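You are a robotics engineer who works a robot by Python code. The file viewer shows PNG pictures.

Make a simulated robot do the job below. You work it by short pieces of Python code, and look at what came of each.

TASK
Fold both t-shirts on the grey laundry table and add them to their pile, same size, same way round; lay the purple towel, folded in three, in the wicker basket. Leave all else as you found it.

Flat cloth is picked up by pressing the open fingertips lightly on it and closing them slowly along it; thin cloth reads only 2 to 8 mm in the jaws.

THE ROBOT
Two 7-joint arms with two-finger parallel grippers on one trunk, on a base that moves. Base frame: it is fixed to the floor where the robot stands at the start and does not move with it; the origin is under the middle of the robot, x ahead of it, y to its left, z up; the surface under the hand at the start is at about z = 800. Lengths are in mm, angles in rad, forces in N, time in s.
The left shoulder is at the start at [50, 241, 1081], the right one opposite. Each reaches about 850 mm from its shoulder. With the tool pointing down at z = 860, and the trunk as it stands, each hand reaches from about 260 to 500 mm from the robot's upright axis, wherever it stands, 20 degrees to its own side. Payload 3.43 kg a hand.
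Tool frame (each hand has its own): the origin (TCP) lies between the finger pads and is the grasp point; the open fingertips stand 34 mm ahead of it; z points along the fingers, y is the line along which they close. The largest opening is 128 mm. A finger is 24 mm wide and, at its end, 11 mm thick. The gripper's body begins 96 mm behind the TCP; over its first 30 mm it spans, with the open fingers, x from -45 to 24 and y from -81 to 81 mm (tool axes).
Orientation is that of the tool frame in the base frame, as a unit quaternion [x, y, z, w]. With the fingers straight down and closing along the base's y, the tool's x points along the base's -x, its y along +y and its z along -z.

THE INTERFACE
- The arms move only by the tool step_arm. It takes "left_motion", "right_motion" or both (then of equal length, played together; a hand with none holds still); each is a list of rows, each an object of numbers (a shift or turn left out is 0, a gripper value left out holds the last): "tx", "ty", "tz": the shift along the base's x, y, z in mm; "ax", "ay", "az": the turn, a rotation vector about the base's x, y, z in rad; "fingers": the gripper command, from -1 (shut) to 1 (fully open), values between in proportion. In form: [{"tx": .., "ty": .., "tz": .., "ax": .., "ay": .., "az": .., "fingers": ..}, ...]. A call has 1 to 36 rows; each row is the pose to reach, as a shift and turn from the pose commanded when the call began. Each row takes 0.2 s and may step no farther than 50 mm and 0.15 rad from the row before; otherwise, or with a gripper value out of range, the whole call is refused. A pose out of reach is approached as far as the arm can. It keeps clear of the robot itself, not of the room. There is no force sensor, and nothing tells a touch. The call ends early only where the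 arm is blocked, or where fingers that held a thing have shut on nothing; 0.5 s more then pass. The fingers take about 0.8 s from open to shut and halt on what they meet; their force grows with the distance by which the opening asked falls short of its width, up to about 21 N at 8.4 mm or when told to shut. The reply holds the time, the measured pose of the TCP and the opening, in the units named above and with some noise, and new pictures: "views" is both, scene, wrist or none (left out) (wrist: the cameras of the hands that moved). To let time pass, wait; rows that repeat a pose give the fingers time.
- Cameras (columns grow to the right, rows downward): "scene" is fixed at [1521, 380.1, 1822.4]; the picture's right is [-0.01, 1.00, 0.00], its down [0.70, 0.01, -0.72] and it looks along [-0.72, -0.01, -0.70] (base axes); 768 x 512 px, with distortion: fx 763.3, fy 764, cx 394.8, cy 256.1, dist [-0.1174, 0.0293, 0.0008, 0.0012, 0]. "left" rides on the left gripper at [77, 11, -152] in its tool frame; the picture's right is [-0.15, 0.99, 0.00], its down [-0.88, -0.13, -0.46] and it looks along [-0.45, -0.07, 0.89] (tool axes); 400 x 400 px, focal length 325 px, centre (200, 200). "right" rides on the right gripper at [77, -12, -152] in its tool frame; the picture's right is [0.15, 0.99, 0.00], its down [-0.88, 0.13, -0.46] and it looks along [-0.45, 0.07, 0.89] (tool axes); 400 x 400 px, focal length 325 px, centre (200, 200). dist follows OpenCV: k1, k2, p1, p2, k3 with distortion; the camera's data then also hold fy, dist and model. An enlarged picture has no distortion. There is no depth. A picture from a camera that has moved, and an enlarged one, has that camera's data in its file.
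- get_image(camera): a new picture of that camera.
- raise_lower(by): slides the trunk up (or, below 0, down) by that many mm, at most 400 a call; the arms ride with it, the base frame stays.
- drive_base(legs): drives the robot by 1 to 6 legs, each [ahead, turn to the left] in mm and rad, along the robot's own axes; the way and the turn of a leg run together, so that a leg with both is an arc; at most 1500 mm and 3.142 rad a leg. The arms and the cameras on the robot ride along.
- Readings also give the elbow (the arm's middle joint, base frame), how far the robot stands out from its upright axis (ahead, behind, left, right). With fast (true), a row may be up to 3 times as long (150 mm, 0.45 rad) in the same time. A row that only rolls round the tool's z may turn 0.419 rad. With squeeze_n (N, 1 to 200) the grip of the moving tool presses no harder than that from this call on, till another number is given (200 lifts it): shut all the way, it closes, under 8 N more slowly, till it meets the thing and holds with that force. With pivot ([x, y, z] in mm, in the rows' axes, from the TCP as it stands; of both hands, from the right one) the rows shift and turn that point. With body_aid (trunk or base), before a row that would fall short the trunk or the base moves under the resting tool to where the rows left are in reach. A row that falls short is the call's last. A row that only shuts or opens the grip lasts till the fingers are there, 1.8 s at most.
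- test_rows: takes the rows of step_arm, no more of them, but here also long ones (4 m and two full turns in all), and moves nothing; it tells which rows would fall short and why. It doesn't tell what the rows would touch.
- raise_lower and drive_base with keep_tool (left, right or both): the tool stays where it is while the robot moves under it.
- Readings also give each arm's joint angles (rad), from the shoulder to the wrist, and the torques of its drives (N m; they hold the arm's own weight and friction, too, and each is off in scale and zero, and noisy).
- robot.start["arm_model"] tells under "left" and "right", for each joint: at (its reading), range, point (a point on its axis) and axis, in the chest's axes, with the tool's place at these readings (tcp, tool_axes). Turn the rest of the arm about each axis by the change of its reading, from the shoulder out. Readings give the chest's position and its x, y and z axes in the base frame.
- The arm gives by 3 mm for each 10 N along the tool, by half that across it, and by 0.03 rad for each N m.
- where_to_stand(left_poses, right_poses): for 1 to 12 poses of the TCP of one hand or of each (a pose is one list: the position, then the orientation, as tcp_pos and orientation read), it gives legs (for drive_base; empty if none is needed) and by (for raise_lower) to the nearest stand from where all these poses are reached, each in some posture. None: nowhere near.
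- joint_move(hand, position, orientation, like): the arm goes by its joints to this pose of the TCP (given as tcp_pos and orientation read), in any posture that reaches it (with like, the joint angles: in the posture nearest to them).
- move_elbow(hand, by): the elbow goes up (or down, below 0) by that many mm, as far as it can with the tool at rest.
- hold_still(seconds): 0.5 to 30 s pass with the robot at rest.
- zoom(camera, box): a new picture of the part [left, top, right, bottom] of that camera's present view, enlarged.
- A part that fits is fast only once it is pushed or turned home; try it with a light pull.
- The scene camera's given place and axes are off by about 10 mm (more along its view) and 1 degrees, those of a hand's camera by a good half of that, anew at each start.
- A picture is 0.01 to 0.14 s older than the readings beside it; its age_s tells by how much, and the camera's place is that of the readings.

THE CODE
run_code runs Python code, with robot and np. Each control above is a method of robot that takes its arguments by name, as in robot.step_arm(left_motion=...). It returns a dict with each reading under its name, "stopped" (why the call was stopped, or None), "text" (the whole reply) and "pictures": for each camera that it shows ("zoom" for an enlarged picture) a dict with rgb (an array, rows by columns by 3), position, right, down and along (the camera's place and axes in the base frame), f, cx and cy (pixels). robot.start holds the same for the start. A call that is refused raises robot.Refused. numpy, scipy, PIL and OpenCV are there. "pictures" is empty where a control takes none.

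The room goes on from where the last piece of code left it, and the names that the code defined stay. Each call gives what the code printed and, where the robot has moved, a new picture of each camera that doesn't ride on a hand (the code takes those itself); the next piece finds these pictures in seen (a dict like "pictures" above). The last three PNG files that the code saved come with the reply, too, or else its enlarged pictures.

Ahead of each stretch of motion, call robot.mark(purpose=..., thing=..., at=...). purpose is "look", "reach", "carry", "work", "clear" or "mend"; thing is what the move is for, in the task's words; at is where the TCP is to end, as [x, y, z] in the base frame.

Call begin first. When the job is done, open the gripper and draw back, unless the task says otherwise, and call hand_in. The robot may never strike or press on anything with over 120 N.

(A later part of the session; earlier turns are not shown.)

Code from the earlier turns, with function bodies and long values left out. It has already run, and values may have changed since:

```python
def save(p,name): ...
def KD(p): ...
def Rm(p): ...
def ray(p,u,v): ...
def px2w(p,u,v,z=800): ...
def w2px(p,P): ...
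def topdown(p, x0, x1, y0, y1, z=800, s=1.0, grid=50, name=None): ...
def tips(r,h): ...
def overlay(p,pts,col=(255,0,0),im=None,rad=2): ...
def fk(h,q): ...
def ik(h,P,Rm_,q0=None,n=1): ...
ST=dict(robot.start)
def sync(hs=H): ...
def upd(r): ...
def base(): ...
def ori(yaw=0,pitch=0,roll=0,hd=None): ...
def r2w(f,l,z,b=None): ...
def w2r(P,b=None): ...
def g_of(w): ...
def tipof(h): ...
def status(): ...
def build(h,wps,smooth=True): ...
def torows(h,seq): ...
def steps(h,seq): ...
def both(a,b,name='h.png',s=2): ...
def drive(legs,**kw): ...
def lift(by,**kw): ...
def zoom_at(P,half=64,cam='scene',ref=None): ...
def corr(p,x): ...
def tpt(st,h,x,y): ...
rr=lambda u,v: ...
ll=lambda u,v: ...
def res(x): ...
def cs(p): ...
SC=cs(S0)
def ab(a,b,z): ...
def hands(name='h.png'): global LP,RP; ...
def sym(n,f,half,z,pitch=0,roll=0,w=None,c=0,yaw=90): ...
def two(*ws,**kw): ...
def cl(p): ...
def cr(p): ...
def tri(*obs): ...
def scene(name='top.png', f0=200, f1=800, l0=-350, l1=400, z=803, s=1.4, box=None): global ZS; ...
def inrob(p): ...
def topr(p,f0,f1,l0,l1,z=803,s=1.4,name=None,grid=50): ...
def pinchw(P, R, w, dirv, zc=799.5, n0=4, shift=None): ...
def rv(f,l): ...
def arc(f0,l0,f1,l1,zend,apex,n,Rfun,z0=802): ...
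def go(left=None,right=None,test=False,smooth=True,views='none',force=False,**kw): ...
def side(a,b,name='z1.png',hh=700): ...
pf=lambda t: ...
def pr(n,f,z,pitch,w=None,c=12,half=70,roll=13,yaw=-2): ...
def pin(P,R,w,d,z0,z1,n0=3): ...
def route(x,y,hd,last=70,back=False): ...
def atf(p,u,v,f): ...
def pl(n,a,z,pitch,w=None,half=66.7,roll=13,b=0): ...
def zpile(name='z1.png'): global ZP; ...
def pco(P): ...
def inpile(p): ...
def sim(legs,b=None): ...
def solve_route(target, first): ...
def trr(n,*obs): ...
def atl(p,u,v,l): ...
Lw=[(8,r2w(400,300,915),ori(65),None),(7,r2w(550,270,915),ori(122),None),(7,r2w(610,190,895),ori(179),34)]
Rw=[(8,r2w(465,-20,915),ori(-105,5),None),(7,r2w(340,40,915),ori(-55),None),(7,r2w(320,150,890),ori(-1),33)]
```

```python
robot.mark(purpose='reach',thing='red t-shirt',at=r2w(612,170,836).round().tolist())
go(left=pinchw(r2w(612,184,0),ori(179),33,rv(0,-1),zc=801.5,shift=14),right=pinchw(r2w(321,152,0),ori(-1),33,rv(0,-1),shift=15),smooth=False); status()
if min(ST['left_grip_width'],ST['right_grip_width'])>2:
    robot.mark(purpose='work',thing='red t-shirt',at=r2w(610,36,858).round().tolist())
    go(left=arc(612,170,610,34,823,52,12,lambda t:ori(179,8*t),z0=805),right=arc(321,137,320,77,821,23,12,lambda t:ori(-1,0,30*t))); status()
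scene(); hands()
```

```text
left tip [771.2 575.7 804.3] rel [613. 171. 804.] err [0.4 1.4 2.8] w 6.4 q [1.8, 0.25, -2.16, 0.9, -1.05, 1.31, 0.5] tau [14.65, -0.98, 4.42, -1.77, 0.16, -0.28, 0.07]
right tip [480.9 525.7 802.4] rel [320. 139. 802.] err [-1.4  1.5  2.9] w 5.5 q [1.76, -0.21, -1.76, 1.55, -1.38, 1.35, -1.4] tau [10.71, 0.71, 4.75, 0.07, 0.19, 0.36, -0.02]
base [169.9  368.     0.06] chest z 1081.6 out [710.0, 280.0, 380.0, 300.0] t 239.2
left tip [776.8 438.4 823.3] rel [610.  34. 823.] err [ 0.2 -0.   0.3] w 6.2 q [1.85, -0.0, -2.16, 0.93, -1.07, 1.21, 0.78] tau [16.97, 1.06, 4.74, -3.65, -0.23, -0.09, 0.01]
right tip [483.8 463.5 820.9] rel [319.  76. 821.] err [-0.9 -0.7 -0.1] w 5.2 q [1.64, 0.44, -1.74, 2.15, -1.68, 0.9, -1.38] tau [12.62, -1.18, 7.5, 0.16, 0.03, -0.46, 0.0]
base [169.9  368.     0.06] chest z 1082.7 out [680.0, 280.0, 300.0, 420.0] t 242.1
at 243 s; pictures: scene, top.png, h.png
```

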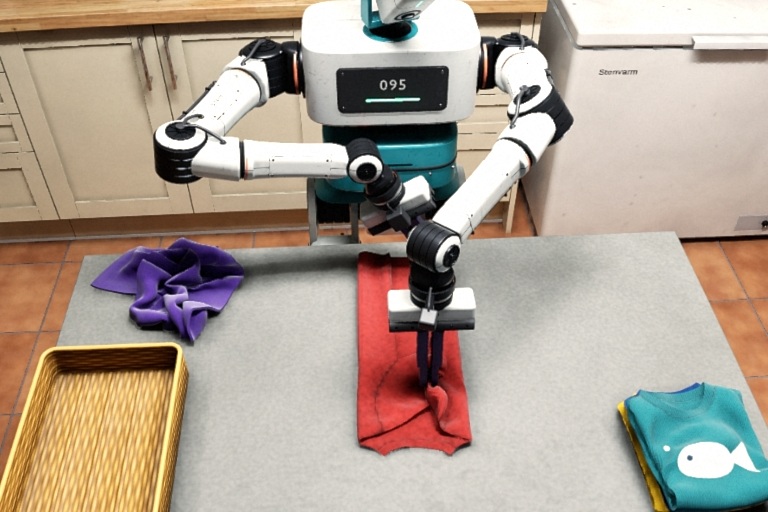

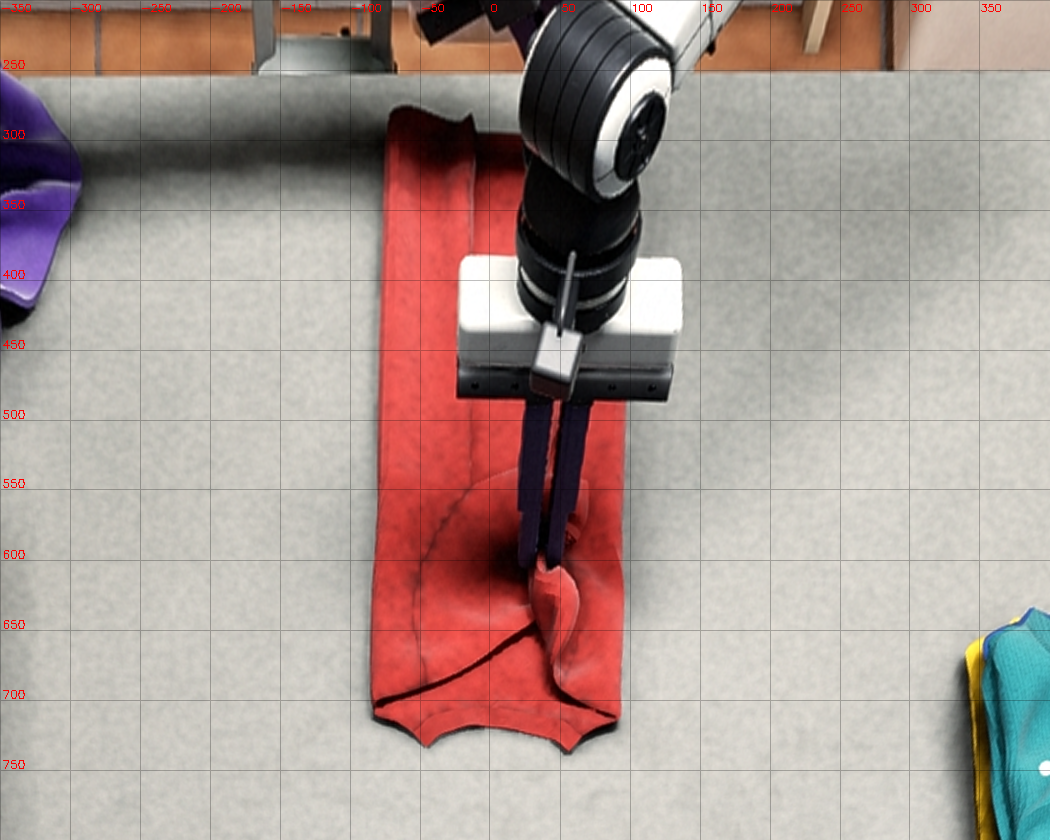

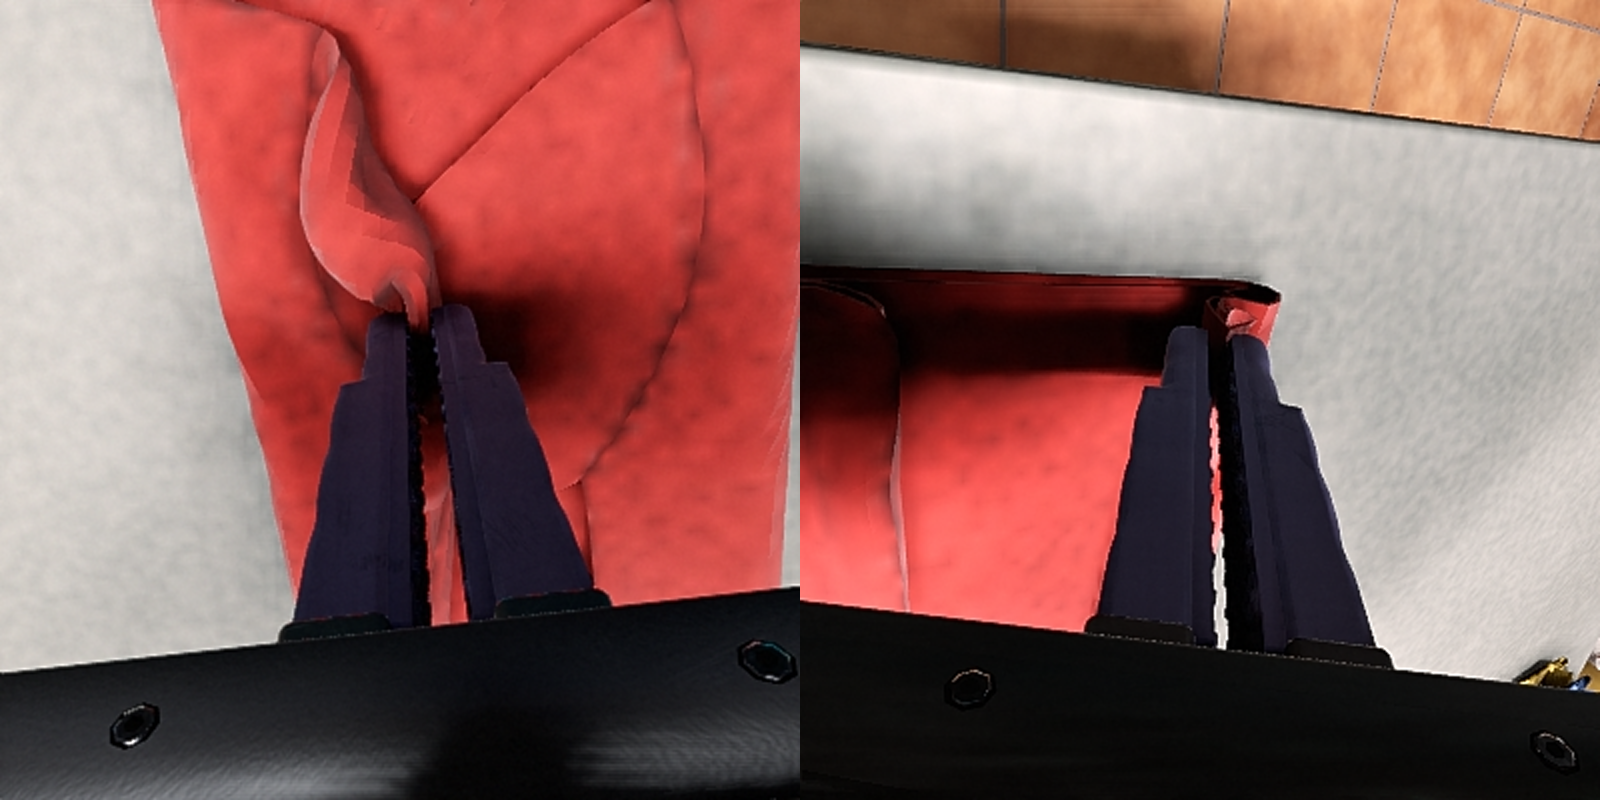

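```python
robot.mark(purpose='clear',thing='red t-shirt',at=r2w(600,-50,910).round().tolist())
go(right=[(3,r2w(320,69,817),ori(-1,0,18),26),(5,r2w(319,18,812),ori(-1,0,3),None),(3,r2w(317,-30,865),ori(-15,0,0),32)],
   left=[(3,r2w(612,30,820),ori(179,10),34),(5,r2w(616,-58,820),ori(179,20),None),(3,r2w(595,-50,880),ori(163,17),None)])
robot.mark(purpose='reach',thing='red t-shirt',at=r2w(315,85,900).round().tolist())
Lw=[(7,r2w(490,120,900),ori(122,5,-8),None),(6,r2w(318,82,865),ori(88,5,-13),38)]
Rw=[(7,r2w(312,-80,880),ori(-55,3,7),None),(6,r2w(308,-54,865),ori(-92,5,13),38)]
go(left=Lw,right=Rw); status(); scene(f0=230,f1=780,l0=-200,l1=230,s=1.8); hands()
```

```text
left tip [482.4 468.8 865.3] rel [318.  82. 865.] err [-0.1 -0.1  0.3] w 38.2 q [2.09, 0.73, -1.91, 2.36, -1.38, 1.09, -0.05] tau [9.11, -0.73, 5.79, -1.89, -0.07, -0.29, 0.03]
right tip [480.  332.7 865.1] rel [307. -54. 865.] err [-0.7  0.1  0.1] w 38.2 q [2.02, 0.64, -1.83, 2.36, -1.41, 1.12, 0.14] tau [10.01, -1.61, 6.38, -1.65, -0.04, -0.18, -0.09]
base [169.9  368.     0.06] chest z 1082.1 out [370.0, 280.0, 500.0, 470.0] t 249.1
at 249 s; pictures: scene, top.png, h.png
```

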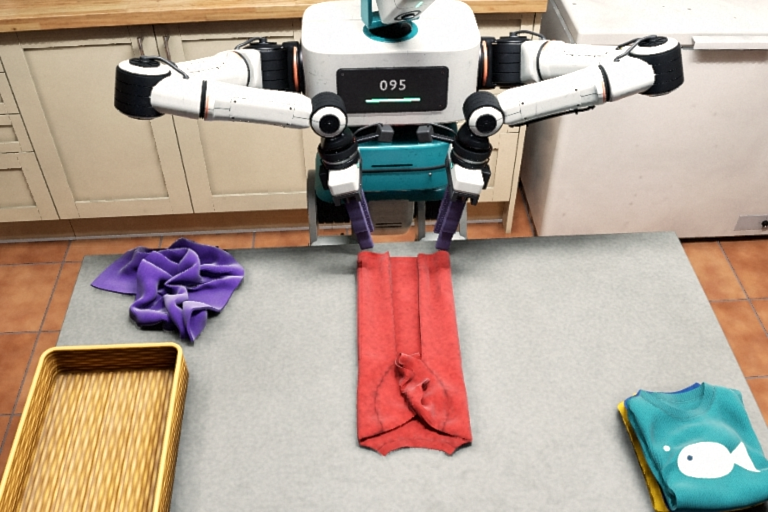

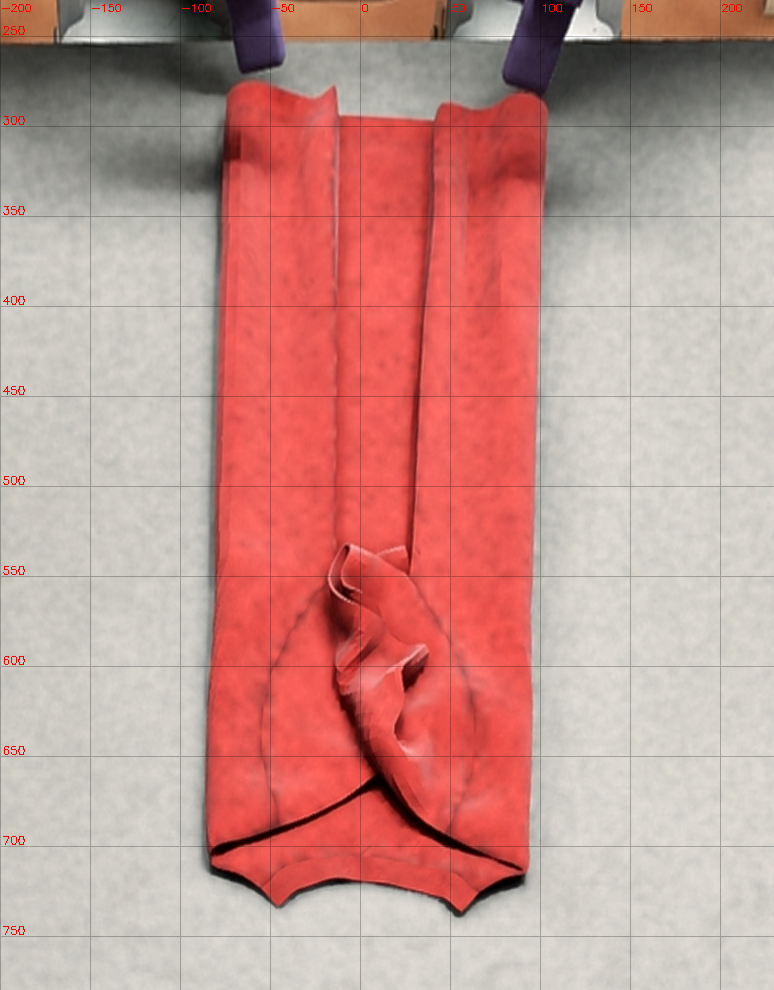

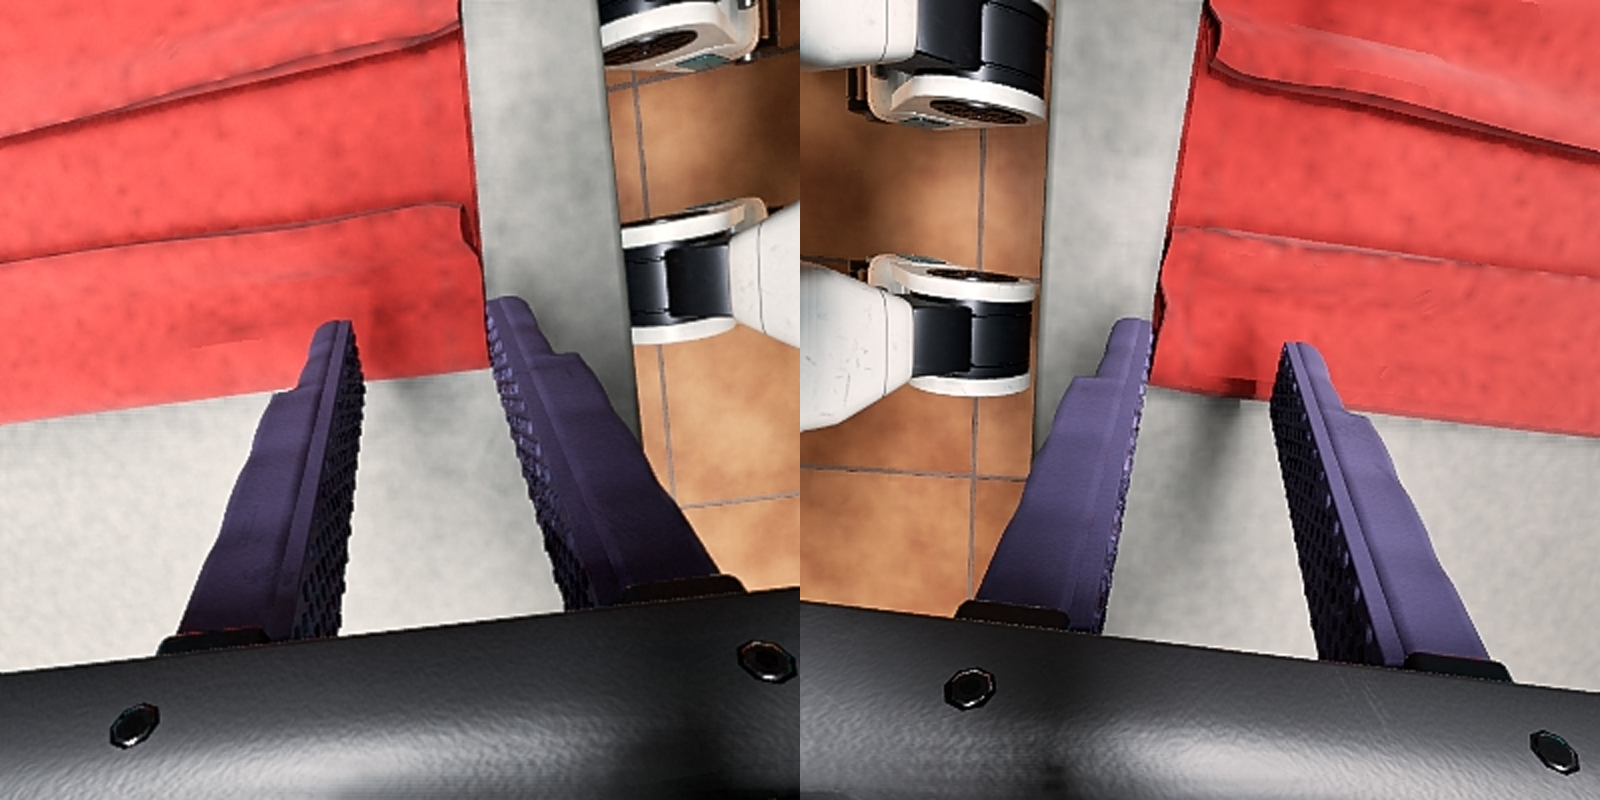

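```python
robot.mark(purpose='reach',thing='red t-shirt',at=r2w(610,30,915).round().tolist())
go(left=[(6,r2w(480,90,900),ori(135,6,-6),None),(6,r2w(612,30,878),ori(179,10),34)]); status()
zA=zoom_at(r2w(610,10,812),48,ref=SC); zl=robot.zoom(camera='left',box=[120,20,320,220])['pictures']['zoom']; side(zl,zA,'z1.png',800)
ZA,ZL=cs(zA),cl(zl)
```

```text
left tip [779.1 434.5 877.9] rel [612.  30. 878.] err [ 0.2 -0.2 -0.1] w 35.2 q [1.9, 0.02, -2.04, 0.94, -1.15, 1.31, 0.81] tau [17.42, 1.59, 4.9, -2.59, -0.33, -0.24, 0.09]
right tip [479.8 332.7 865.1] rel [307. -54. 865.] err [-0.8  0.1  0.1] w 38.2 q [2.02, 0.64, -1.83, 2.36, -1.41, 1.12, 0.14] tau [9.79, -0.9, 6.06, -1.46, -0.11, -0.31, -0.07]
base [169.9  368.     0.06] chest z 1082.7 out [680.0, 280.0, 300.0, 470.0] t 251.9
at 252 s; pictures: scene, z1.png
```

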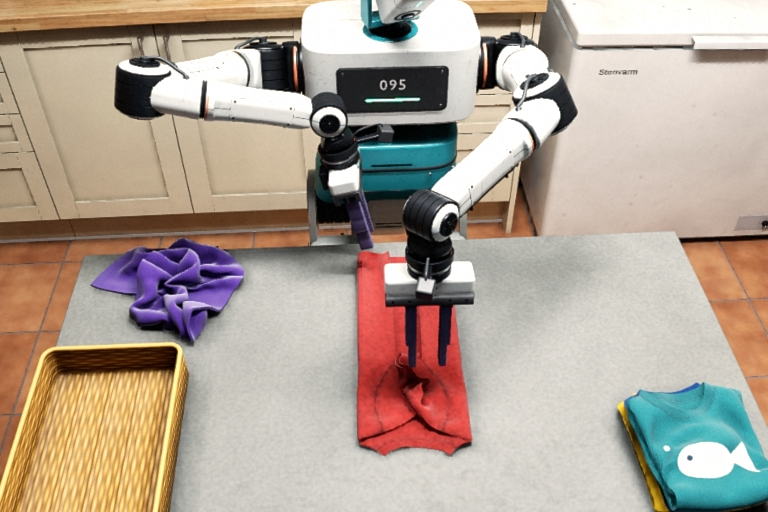

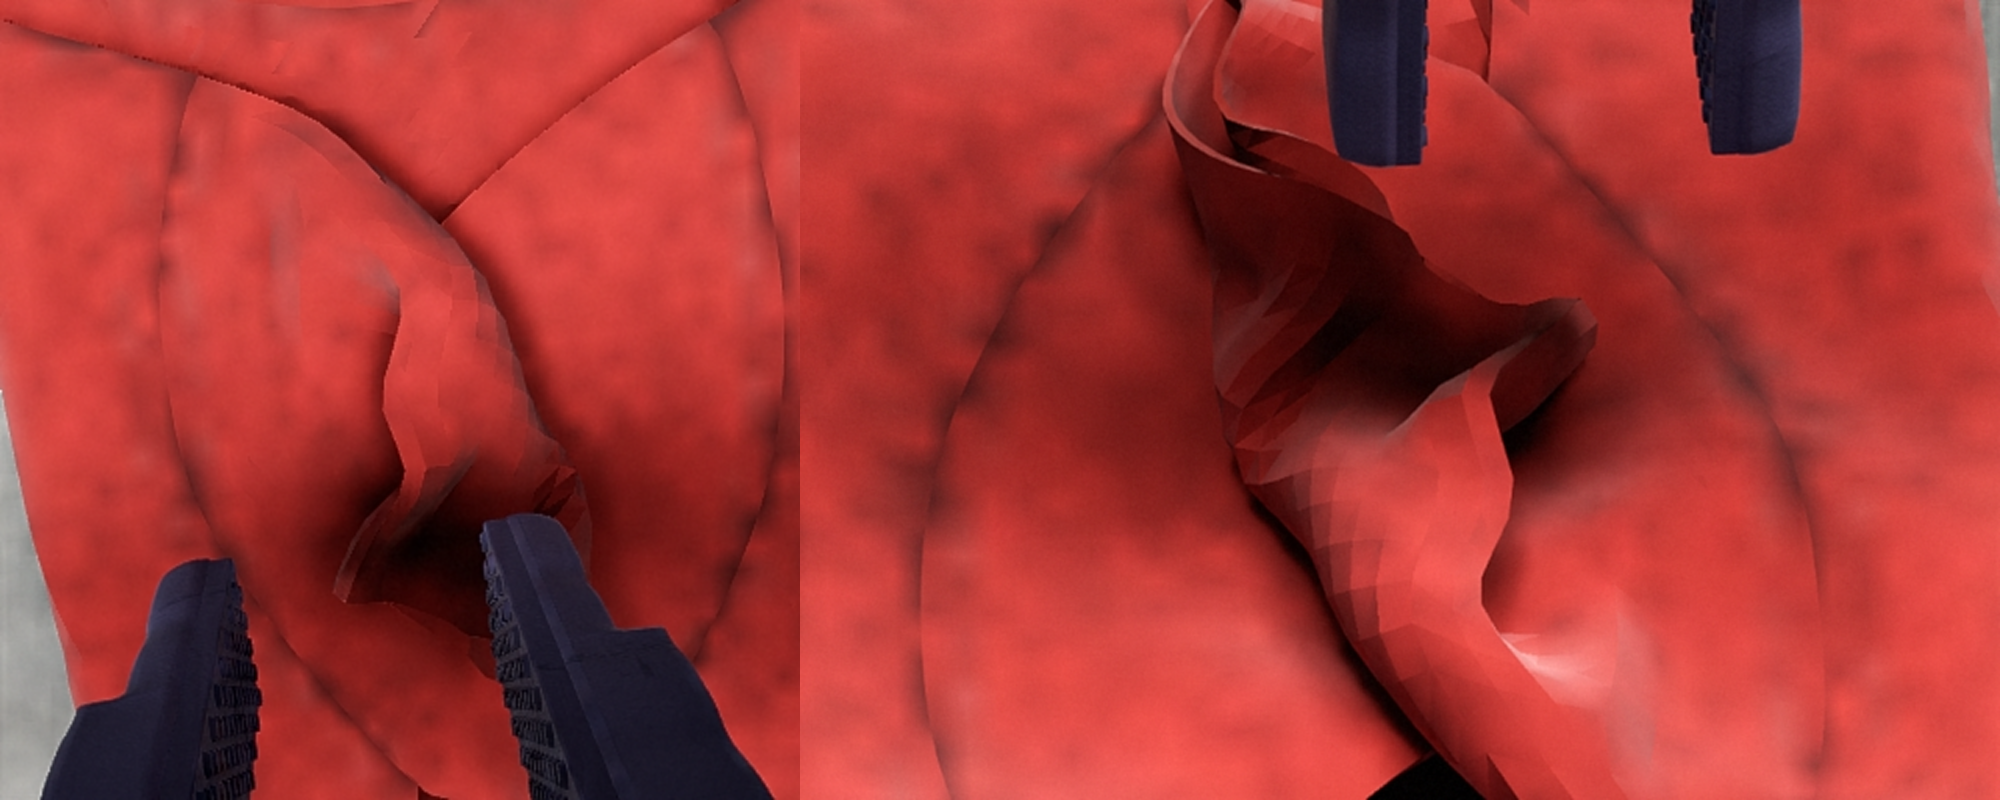

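```python
Cc=trr('corner',(ZL,(173.5,300.5)),(ZA,(499,191))); trr('ridge',(ZL,(203,238)),(ZA,(440,236))); trr('fold',(ZL,(288,236)),(ZA,(278,282)))
c=w2r(Cc); G=r2w(c[0]+10,c[1]-8,0)
zc=max(811,c[2]-9)
go(left=[(3,np.r_[G[:2],zc+14],ori(179,8),32),(2,np.r_[G[:2],zc],None,None),(1,None,None,None),(6,np.r_[G[:2],zc+0.5]+rv(0,-2),None,0),(2,None,None,None)],smooth=False); status()
if ST['left_grip_width']>1.5:
    robot.mark(purpose='work',thing='red t-shirt',at=r2w(618,-38,858).round().tolist())
    go(left=[(3,r2w(c[0]+10,c[1]-30,845),ori(179,11),None),(4,r2w(624,-36,822),ori(179,17),None)]); status()
zA=zoom_at(r2w(610,10,812),72,ref=SC); LP=robot.get_image(camera='left')['pictures']['left']; side(LP,zA,'z1.png',800)
```

```text
corner [602.  34. 822.] [np.float64(0.6), np.float64(0.6)]
ridge [626.  19. 840.] [np.float64(0.3), np.float64(0.3)]
fold [619. -13. 817.] [np.float64(0.3), np.float64(0.3)]
left tip [779.8 428.7 813.6] rel [612.  24. 814.] err [0.1 0.  0.3] w 3.1 q [1.78, -0.02, -2.06, 0.89, -1.19, 1.24, 0.8] tau [17.38, 0.48, 4.82, -2.67, -0.24, -0.17, 0.07]
right tip [479.9 332.6 865. ] rel [307. -54. 865.] err [-0.7  0.  -0. ] w 38.2 q [2.02, 0.64, -1.83, 2.36, -1.41, 1.12, 0.14] tau [10.39, -1.05, 6.21, -1.34, -0.13, -0.27, -0.04]
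base [169.9  368.     0.06] chest z 1082.7 out [680.0, 280.0, 300.0, 470.0] t 255.8
left tip [795.7 369.7 822.5] rel [625. -36. 823.] err [0.6 0.2 0.5] w 3.1 q [1.83, -0.15, -2.13, 0.89, -1.24, 1.12, 0.96] tau [16.88, 2.0, 4.95, -3.0, -0.37, -0.38, 0.05]
right tip [479.9 332.6 865. ] rel [307. -54. 865.] err [-0.7  0.  -0. ] w 38.2 q [2.02, 0.64, -1.83, 2.36, -1.41, 1.12, 0.14] tau [10.4, -1.08, 6.06, -1.23, -0.17, -0.29, -0.05]
base [169.9  368.     0.06] chest z 1082.3 out [660.0, 280.0, 300.0, 470.0] t 257.6
at 258 s; pictures: scene, z1.png
```

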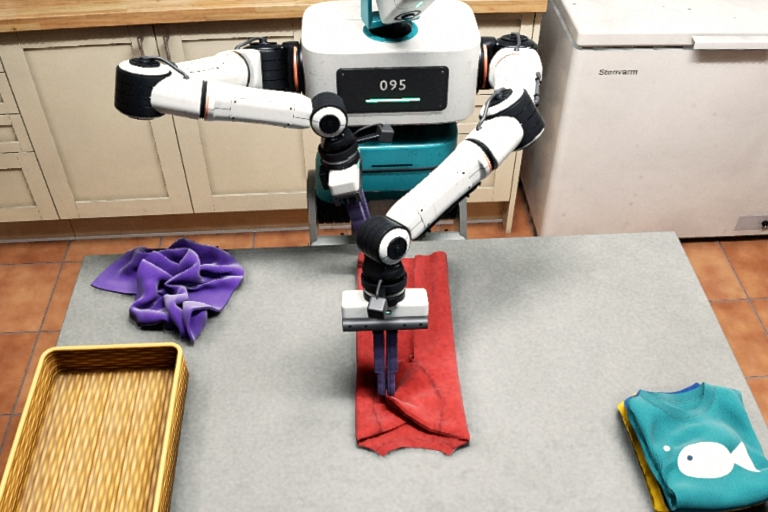

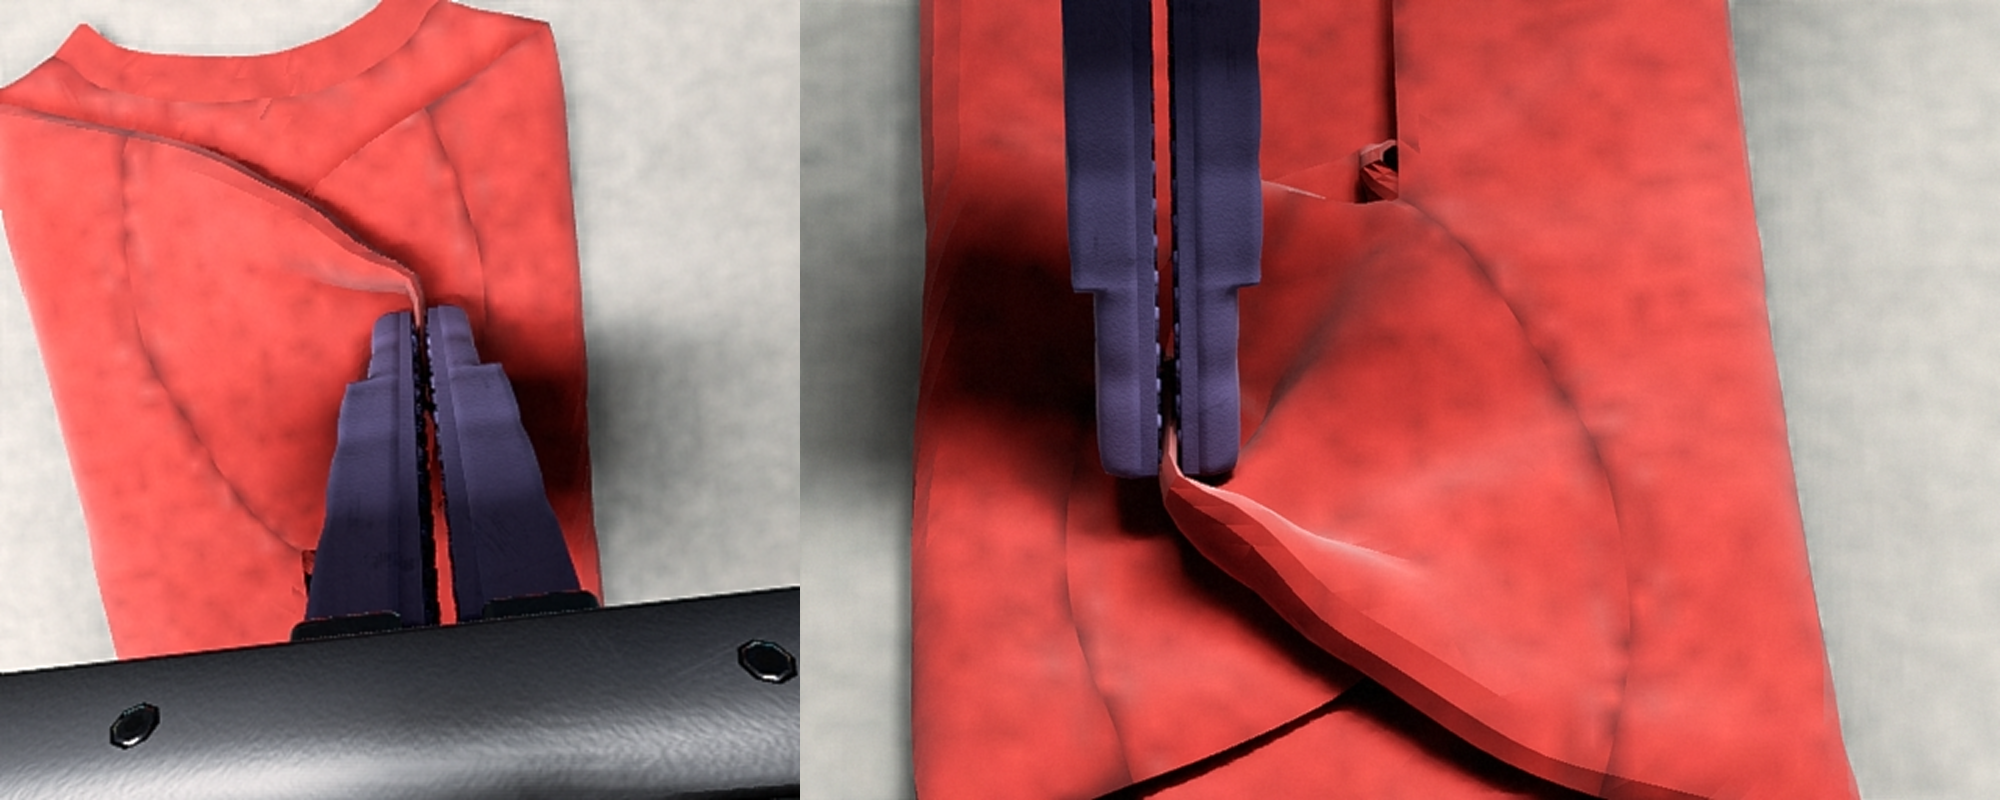

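```python
robot.mark(purpose='reach',thing='red t-shirt',at=r2w(315,85,900).round().tolist())
go(left=[(3,r2w(624,-42,819),ori(179,18),24),(3,r2w(622,-72,820),ori(179,22),None),(3,r2w(595,-50,880),ori(163,17),34),(6,r2w(480,80,900),ori(122,5,-8),None),(6,r2w(318,82,865),ori(88,5,-13),38)]); status()
scene(f0=230,f1=780,l0=-200,l1=230,s=1.8); hands()
print(w2r(px2w(cl(LP),*ll(486,366),803)),w2r(px2w(cl(LP),*ll(477,200),803)),w2r(px2w(cr(RP),*rr(1152,383),803)),w2r(px2w(cr(RP),*rr(1180,150),803)))
```

```text
left tip [482.7 468.8 865.8] rel [318.  82. 866.] err [ 0.1 -0.1  0.8] w 38.4 q [2.05, 0.73, -1.87, 2.37, -1.39, 1.12, -0.04] tau [9.25, -1.38, 6.04, -1.79, -0.11, -0.25, 0.03]
right tip [480.  332.6 865. ] rel [307. -54. 865.] err [-0.6  0.  -0. ] w 38.2 q [2.02, 0.64, -1.83, 2.36, -1.41, 1.12, 0.14] tau [10.66, -1.71, 6.13, -1.3, -0.16, -0.27, 0.0]
base [169.9  368.     0.06] chest z 1081.9 out [370.0, 280.0, 500.0, 470.0] t 262.6
[302.09854965 102.88463632 803.        ] [296.5456405   40.86251705 803.        ] [292.60450119 -74.00045115 803.        ] [294.21676497  14.19320307 803.        ]
at 263 s; pictures: scene, top.png, h.png
```

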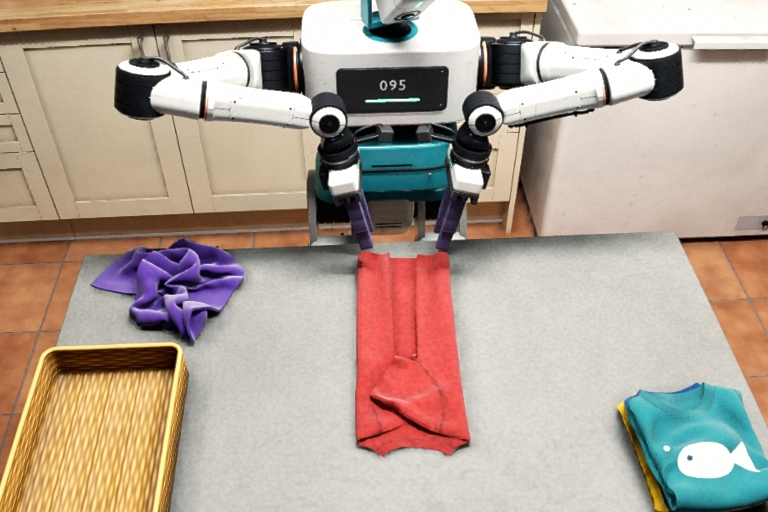

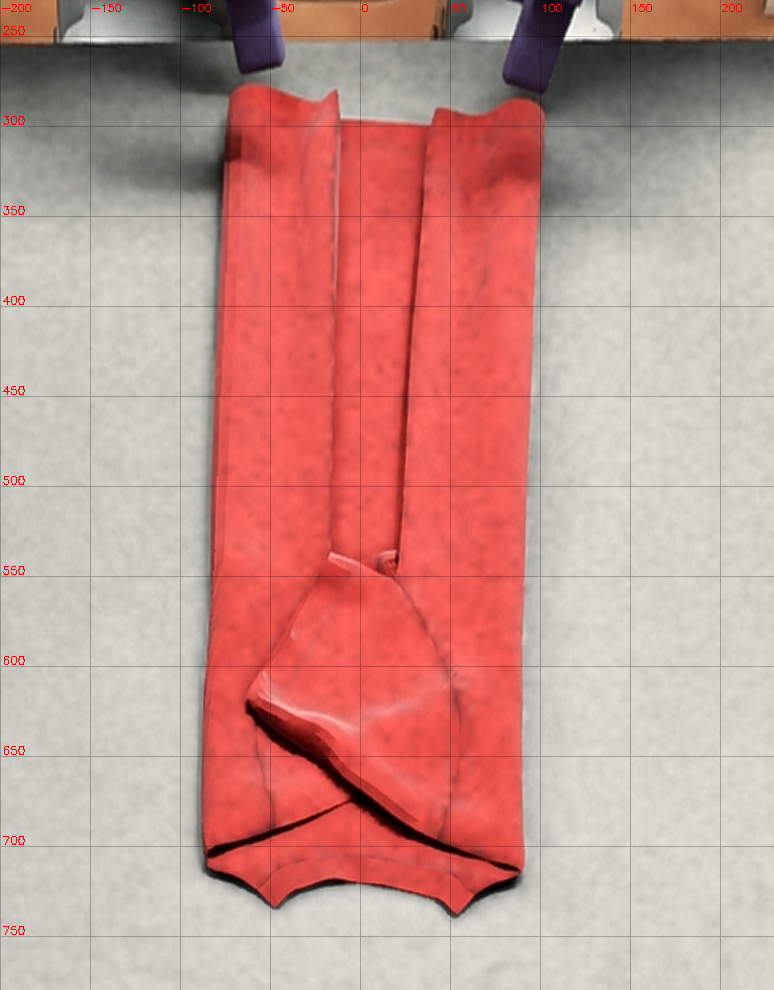

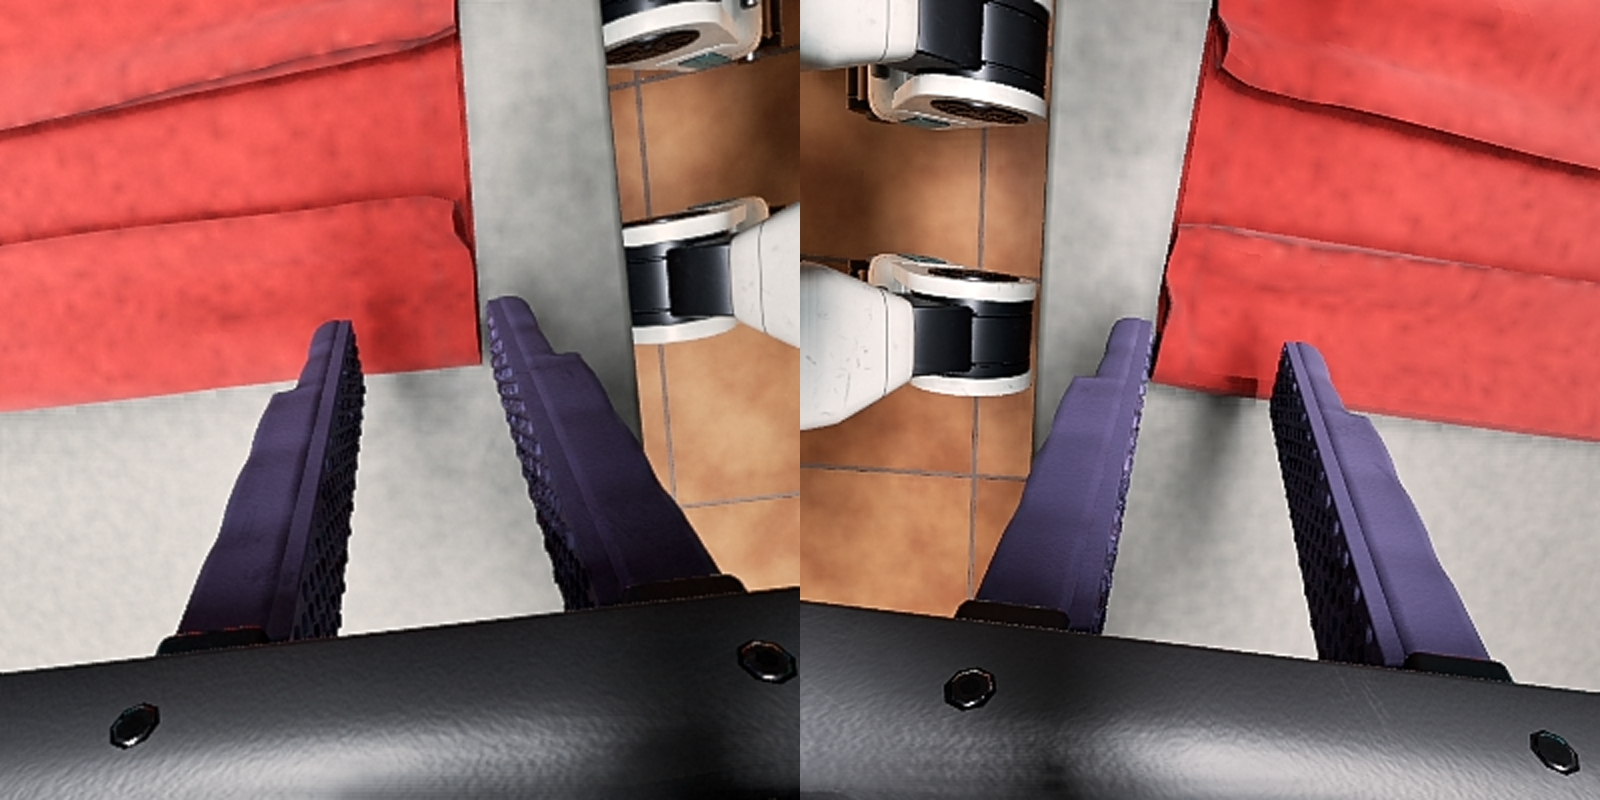

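```python
robot.mark(purpose='reach',thing='red t-shirt',at=r2w(330,88,836).round().tolist())
go(left=pinchw(r2w(318,80,0),ori(88,5,-13),38,rv(1,0),zc=802.5,n0=3,shift=15),right=pinchw(r2w(309,-52,0),ori(-92,5,13),38,rv(1,0),zc=802.5,n0=3,shift=15),smooth=False); status(); hands()
```

```text
left tip [497.  467.6 805.2] rel [332.  80. 805.] err [-0.7 -0.1  2.7] w 8.1 q [1.92, 0.69, -2.0, 2.32, -1.6, 1.02, -0.01] tau [8.97, -0.56, 4.12, -0.83, -0.38, 0.08, 0.09]
right tip [494.7 336.1 805.5] rel [322. -51. 806.] err [-1.9  0.5  3. ] w 7.8 q [1.9, 0.59, -1.96, 2.32, -1.62, 1.03, 0.17] tau [9.13, -1.75, 4.28, -0.66, -0.32, 0.06, -0.02]
base [169.9  368.     0.06] chest z 1082.3 out [390.0, 280.0, 490.0, 470.0] t 265.7
at 266 s; pictures: scene, h.png
```

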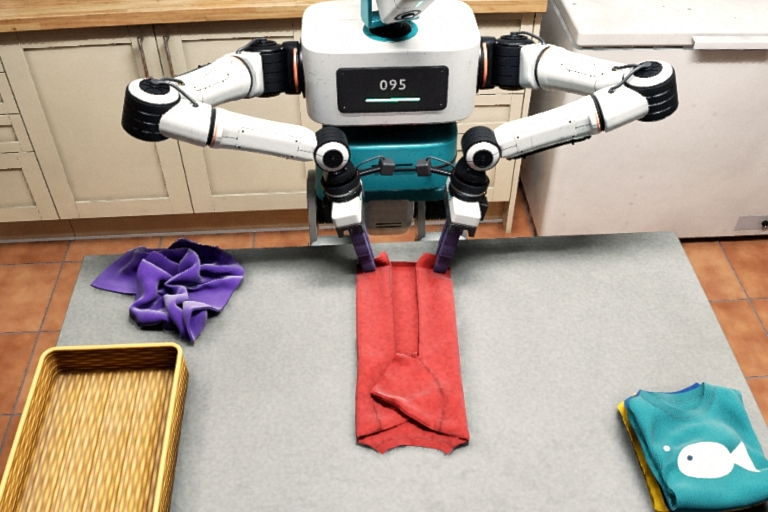

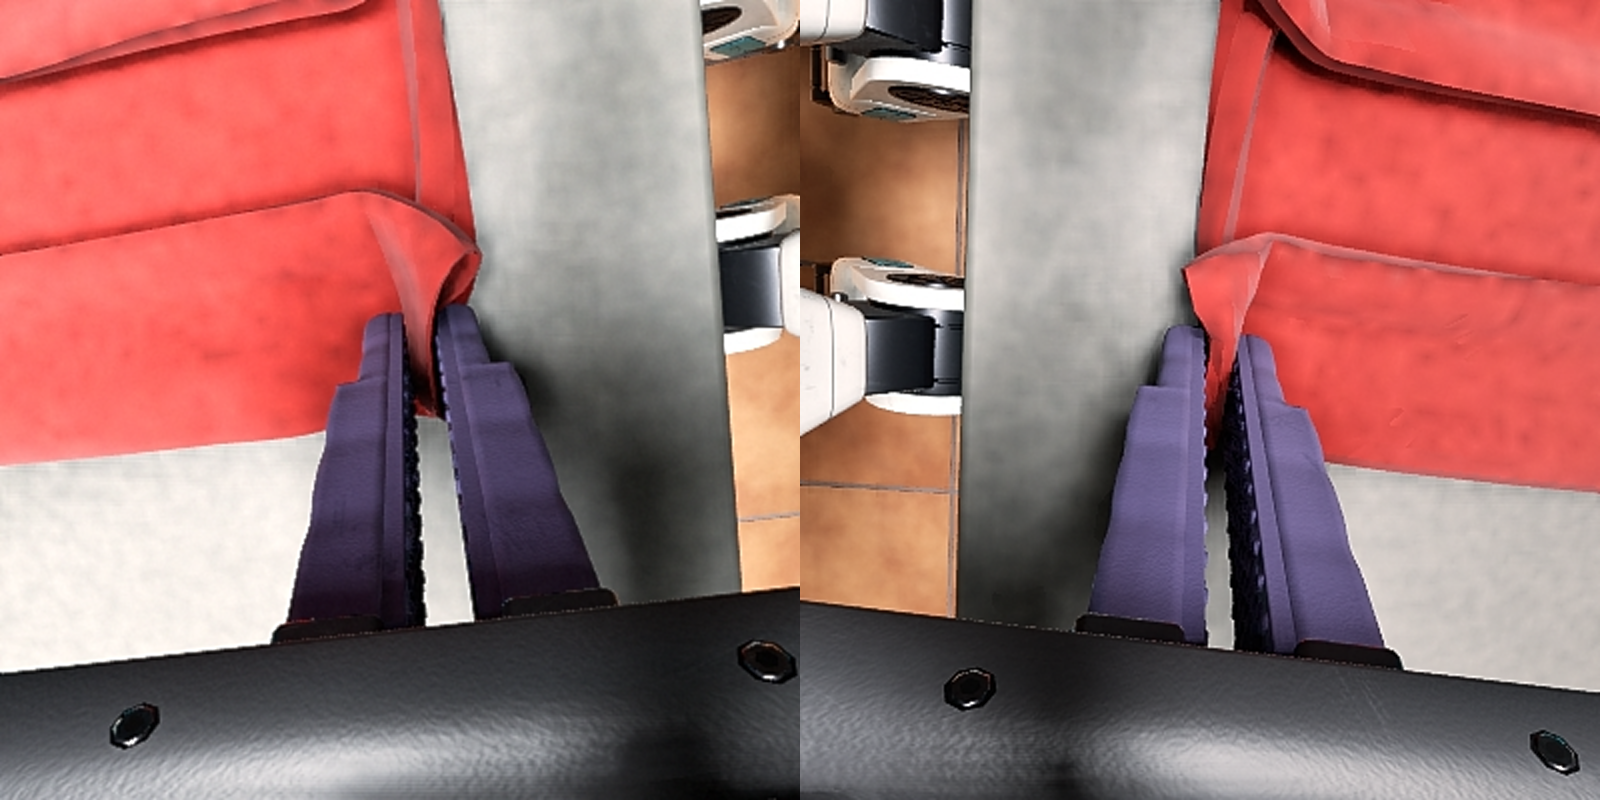

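```python
robot.mark(purpose='work',thing='red t-shirt',at=r2w(666,75,860).round().tolist())
go(left=arc(333,80,679,69,828,152,16,lambda t:ori(88,pf(t),-13),z0=805),right=arc(324,-52,674,-63,828,152,16,lambda t:ori(-92,pf(t),13),z0=805)); status(); scene(f0=400,f1=780,l0=-200,l1=230,s=2.2); hands()
```

```text
left tip [843.7 477.7 828.7] rel [679.  69. 829.] err [0.2 0.1 0.7] w 4.9 q [1.69, 0.25, -1.85, 0.95, -1.34, 1.06, -0.97] tau [18.47, 0.62, 5.99, -1.14, -0.05, -0.37, 0.1]
right tip [845.6 346.  828.2] rel [673. -62. 828.] err [-0.9  0.5  0.2] w 6.5 q [1.68, 0.26, -1.82, 1.0, -1.39, 1.06, -0.85] tau [17.74, -0.1, 6.38, -0.8, -0.07, -0.41, 0.0]
base [169.9  368.     0.06] chest z 1082.2 out [700.0, 280.0, 370.0, 370.0] t 269.4
at 269 s; pictures: scene, top.png, h.png
```

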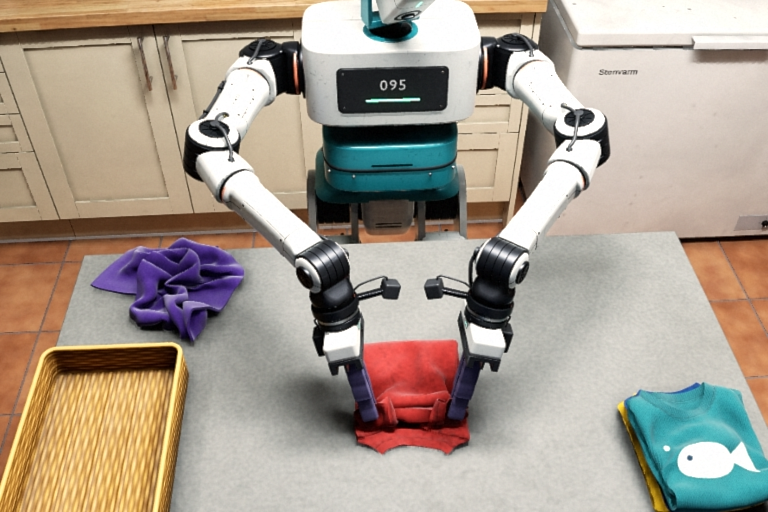

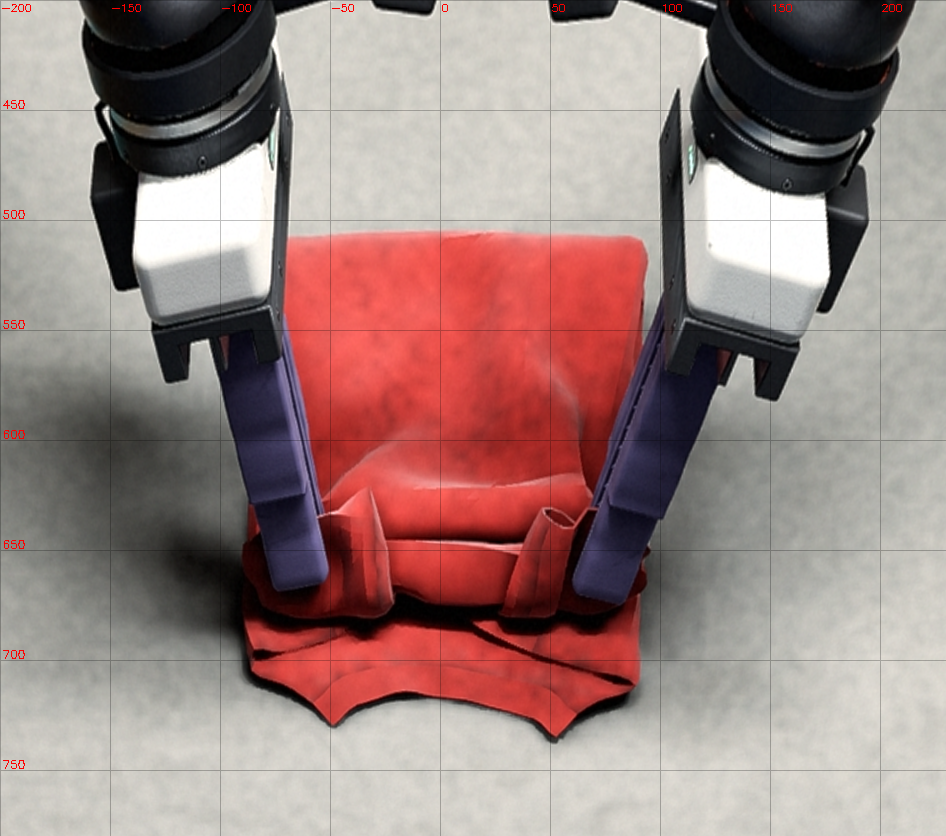

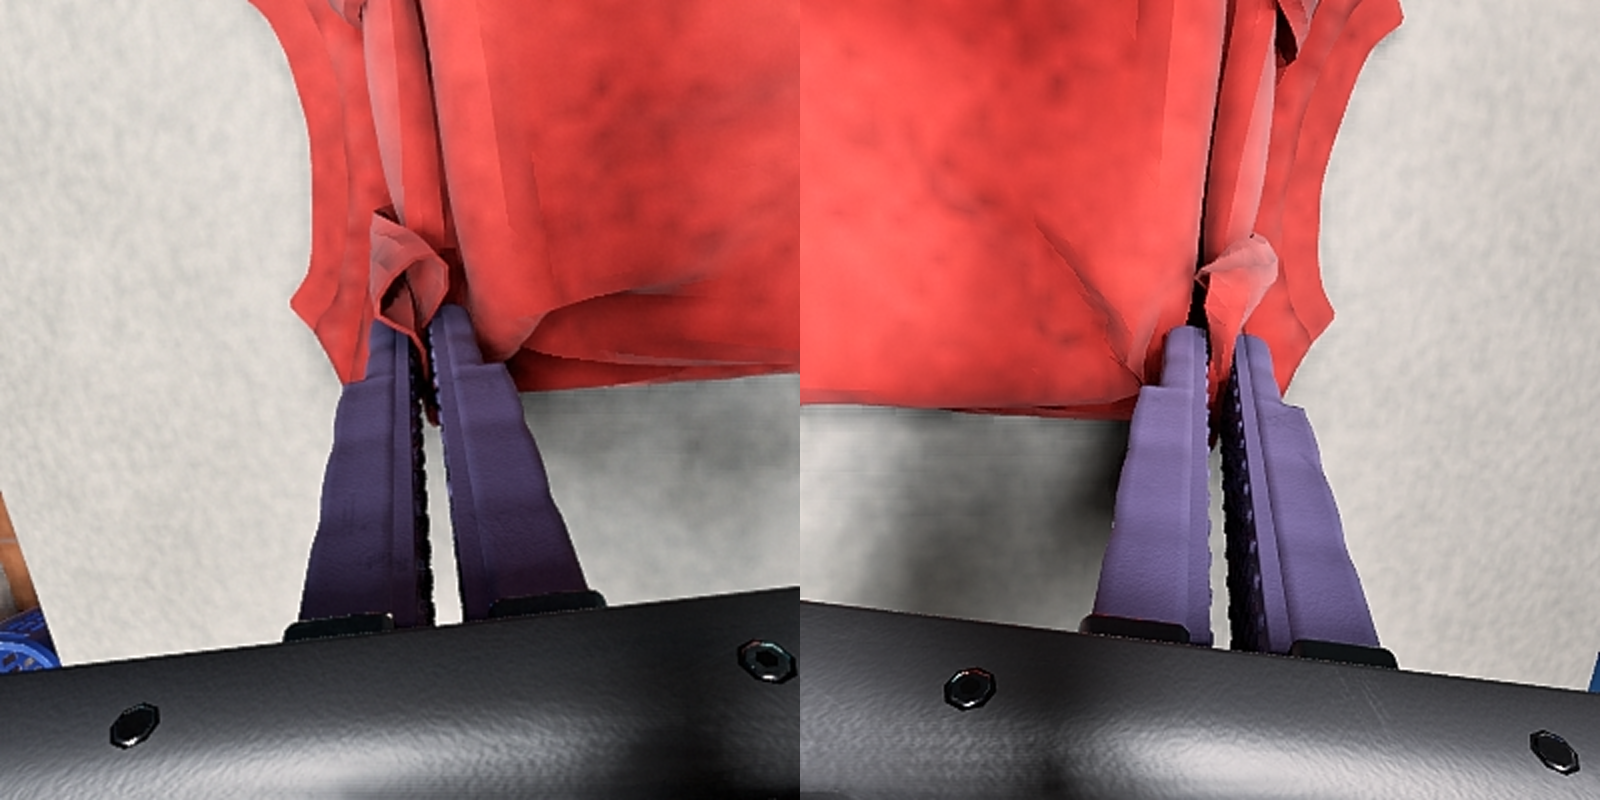

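```python
robot.mark(purpose='clear',thing='red t-shirt',at=r2w(700,72,900).round().tolist())
k=dict(c=3,half=66)
two(pr(3,678,828,19,28,**k),pr(3,722,826,27,**k),pr(2,728,870,27,44,**k))
robot.mark(purpose='reach',thing='red t-shirt',at=r2w(530,75,900).round().tolist())
two(pr(3,650,895,20,c=5,half=67),pr(4,535,868,12,46,c=8,half=67)); status(); scene(f0=400,f1=780,l0=-200,l1=230,s=2.2); hands()
zA=zoom_at(r2w(660,3,815),72,ref=SC); save(zA,'z1.png')
```

```text
left tip [699.3 475.1 868.5] rel [535.  75. 869.] err [-0.2  0.2  0.5] w 46.9 q [1.92, 0.52, -1.91, 1.64, -1.35, 1.1, -0.57] tau [14.23, -0.77, 7.54, -1.95, -0.06, -0.34, 0.04]
right tip [706.5 340.9 867.7] rel [534. -59. 868.] err [-1.1 -0.3 -0.3] w 47.1 q [1.89, 0.5, -1.88, 1.63, -1.37, 1.11, -0.47] tau [14.53, -1.45, 7.76, -1.48, -0.01, -0.25, -0.08]
base [169.9  368.     0.06] chest z 1082.6 out [570.0, 280.0, 450.0, 440.0] t 273.9
at 274 s; pictures: scene, top.png, h.png, z1.png
```

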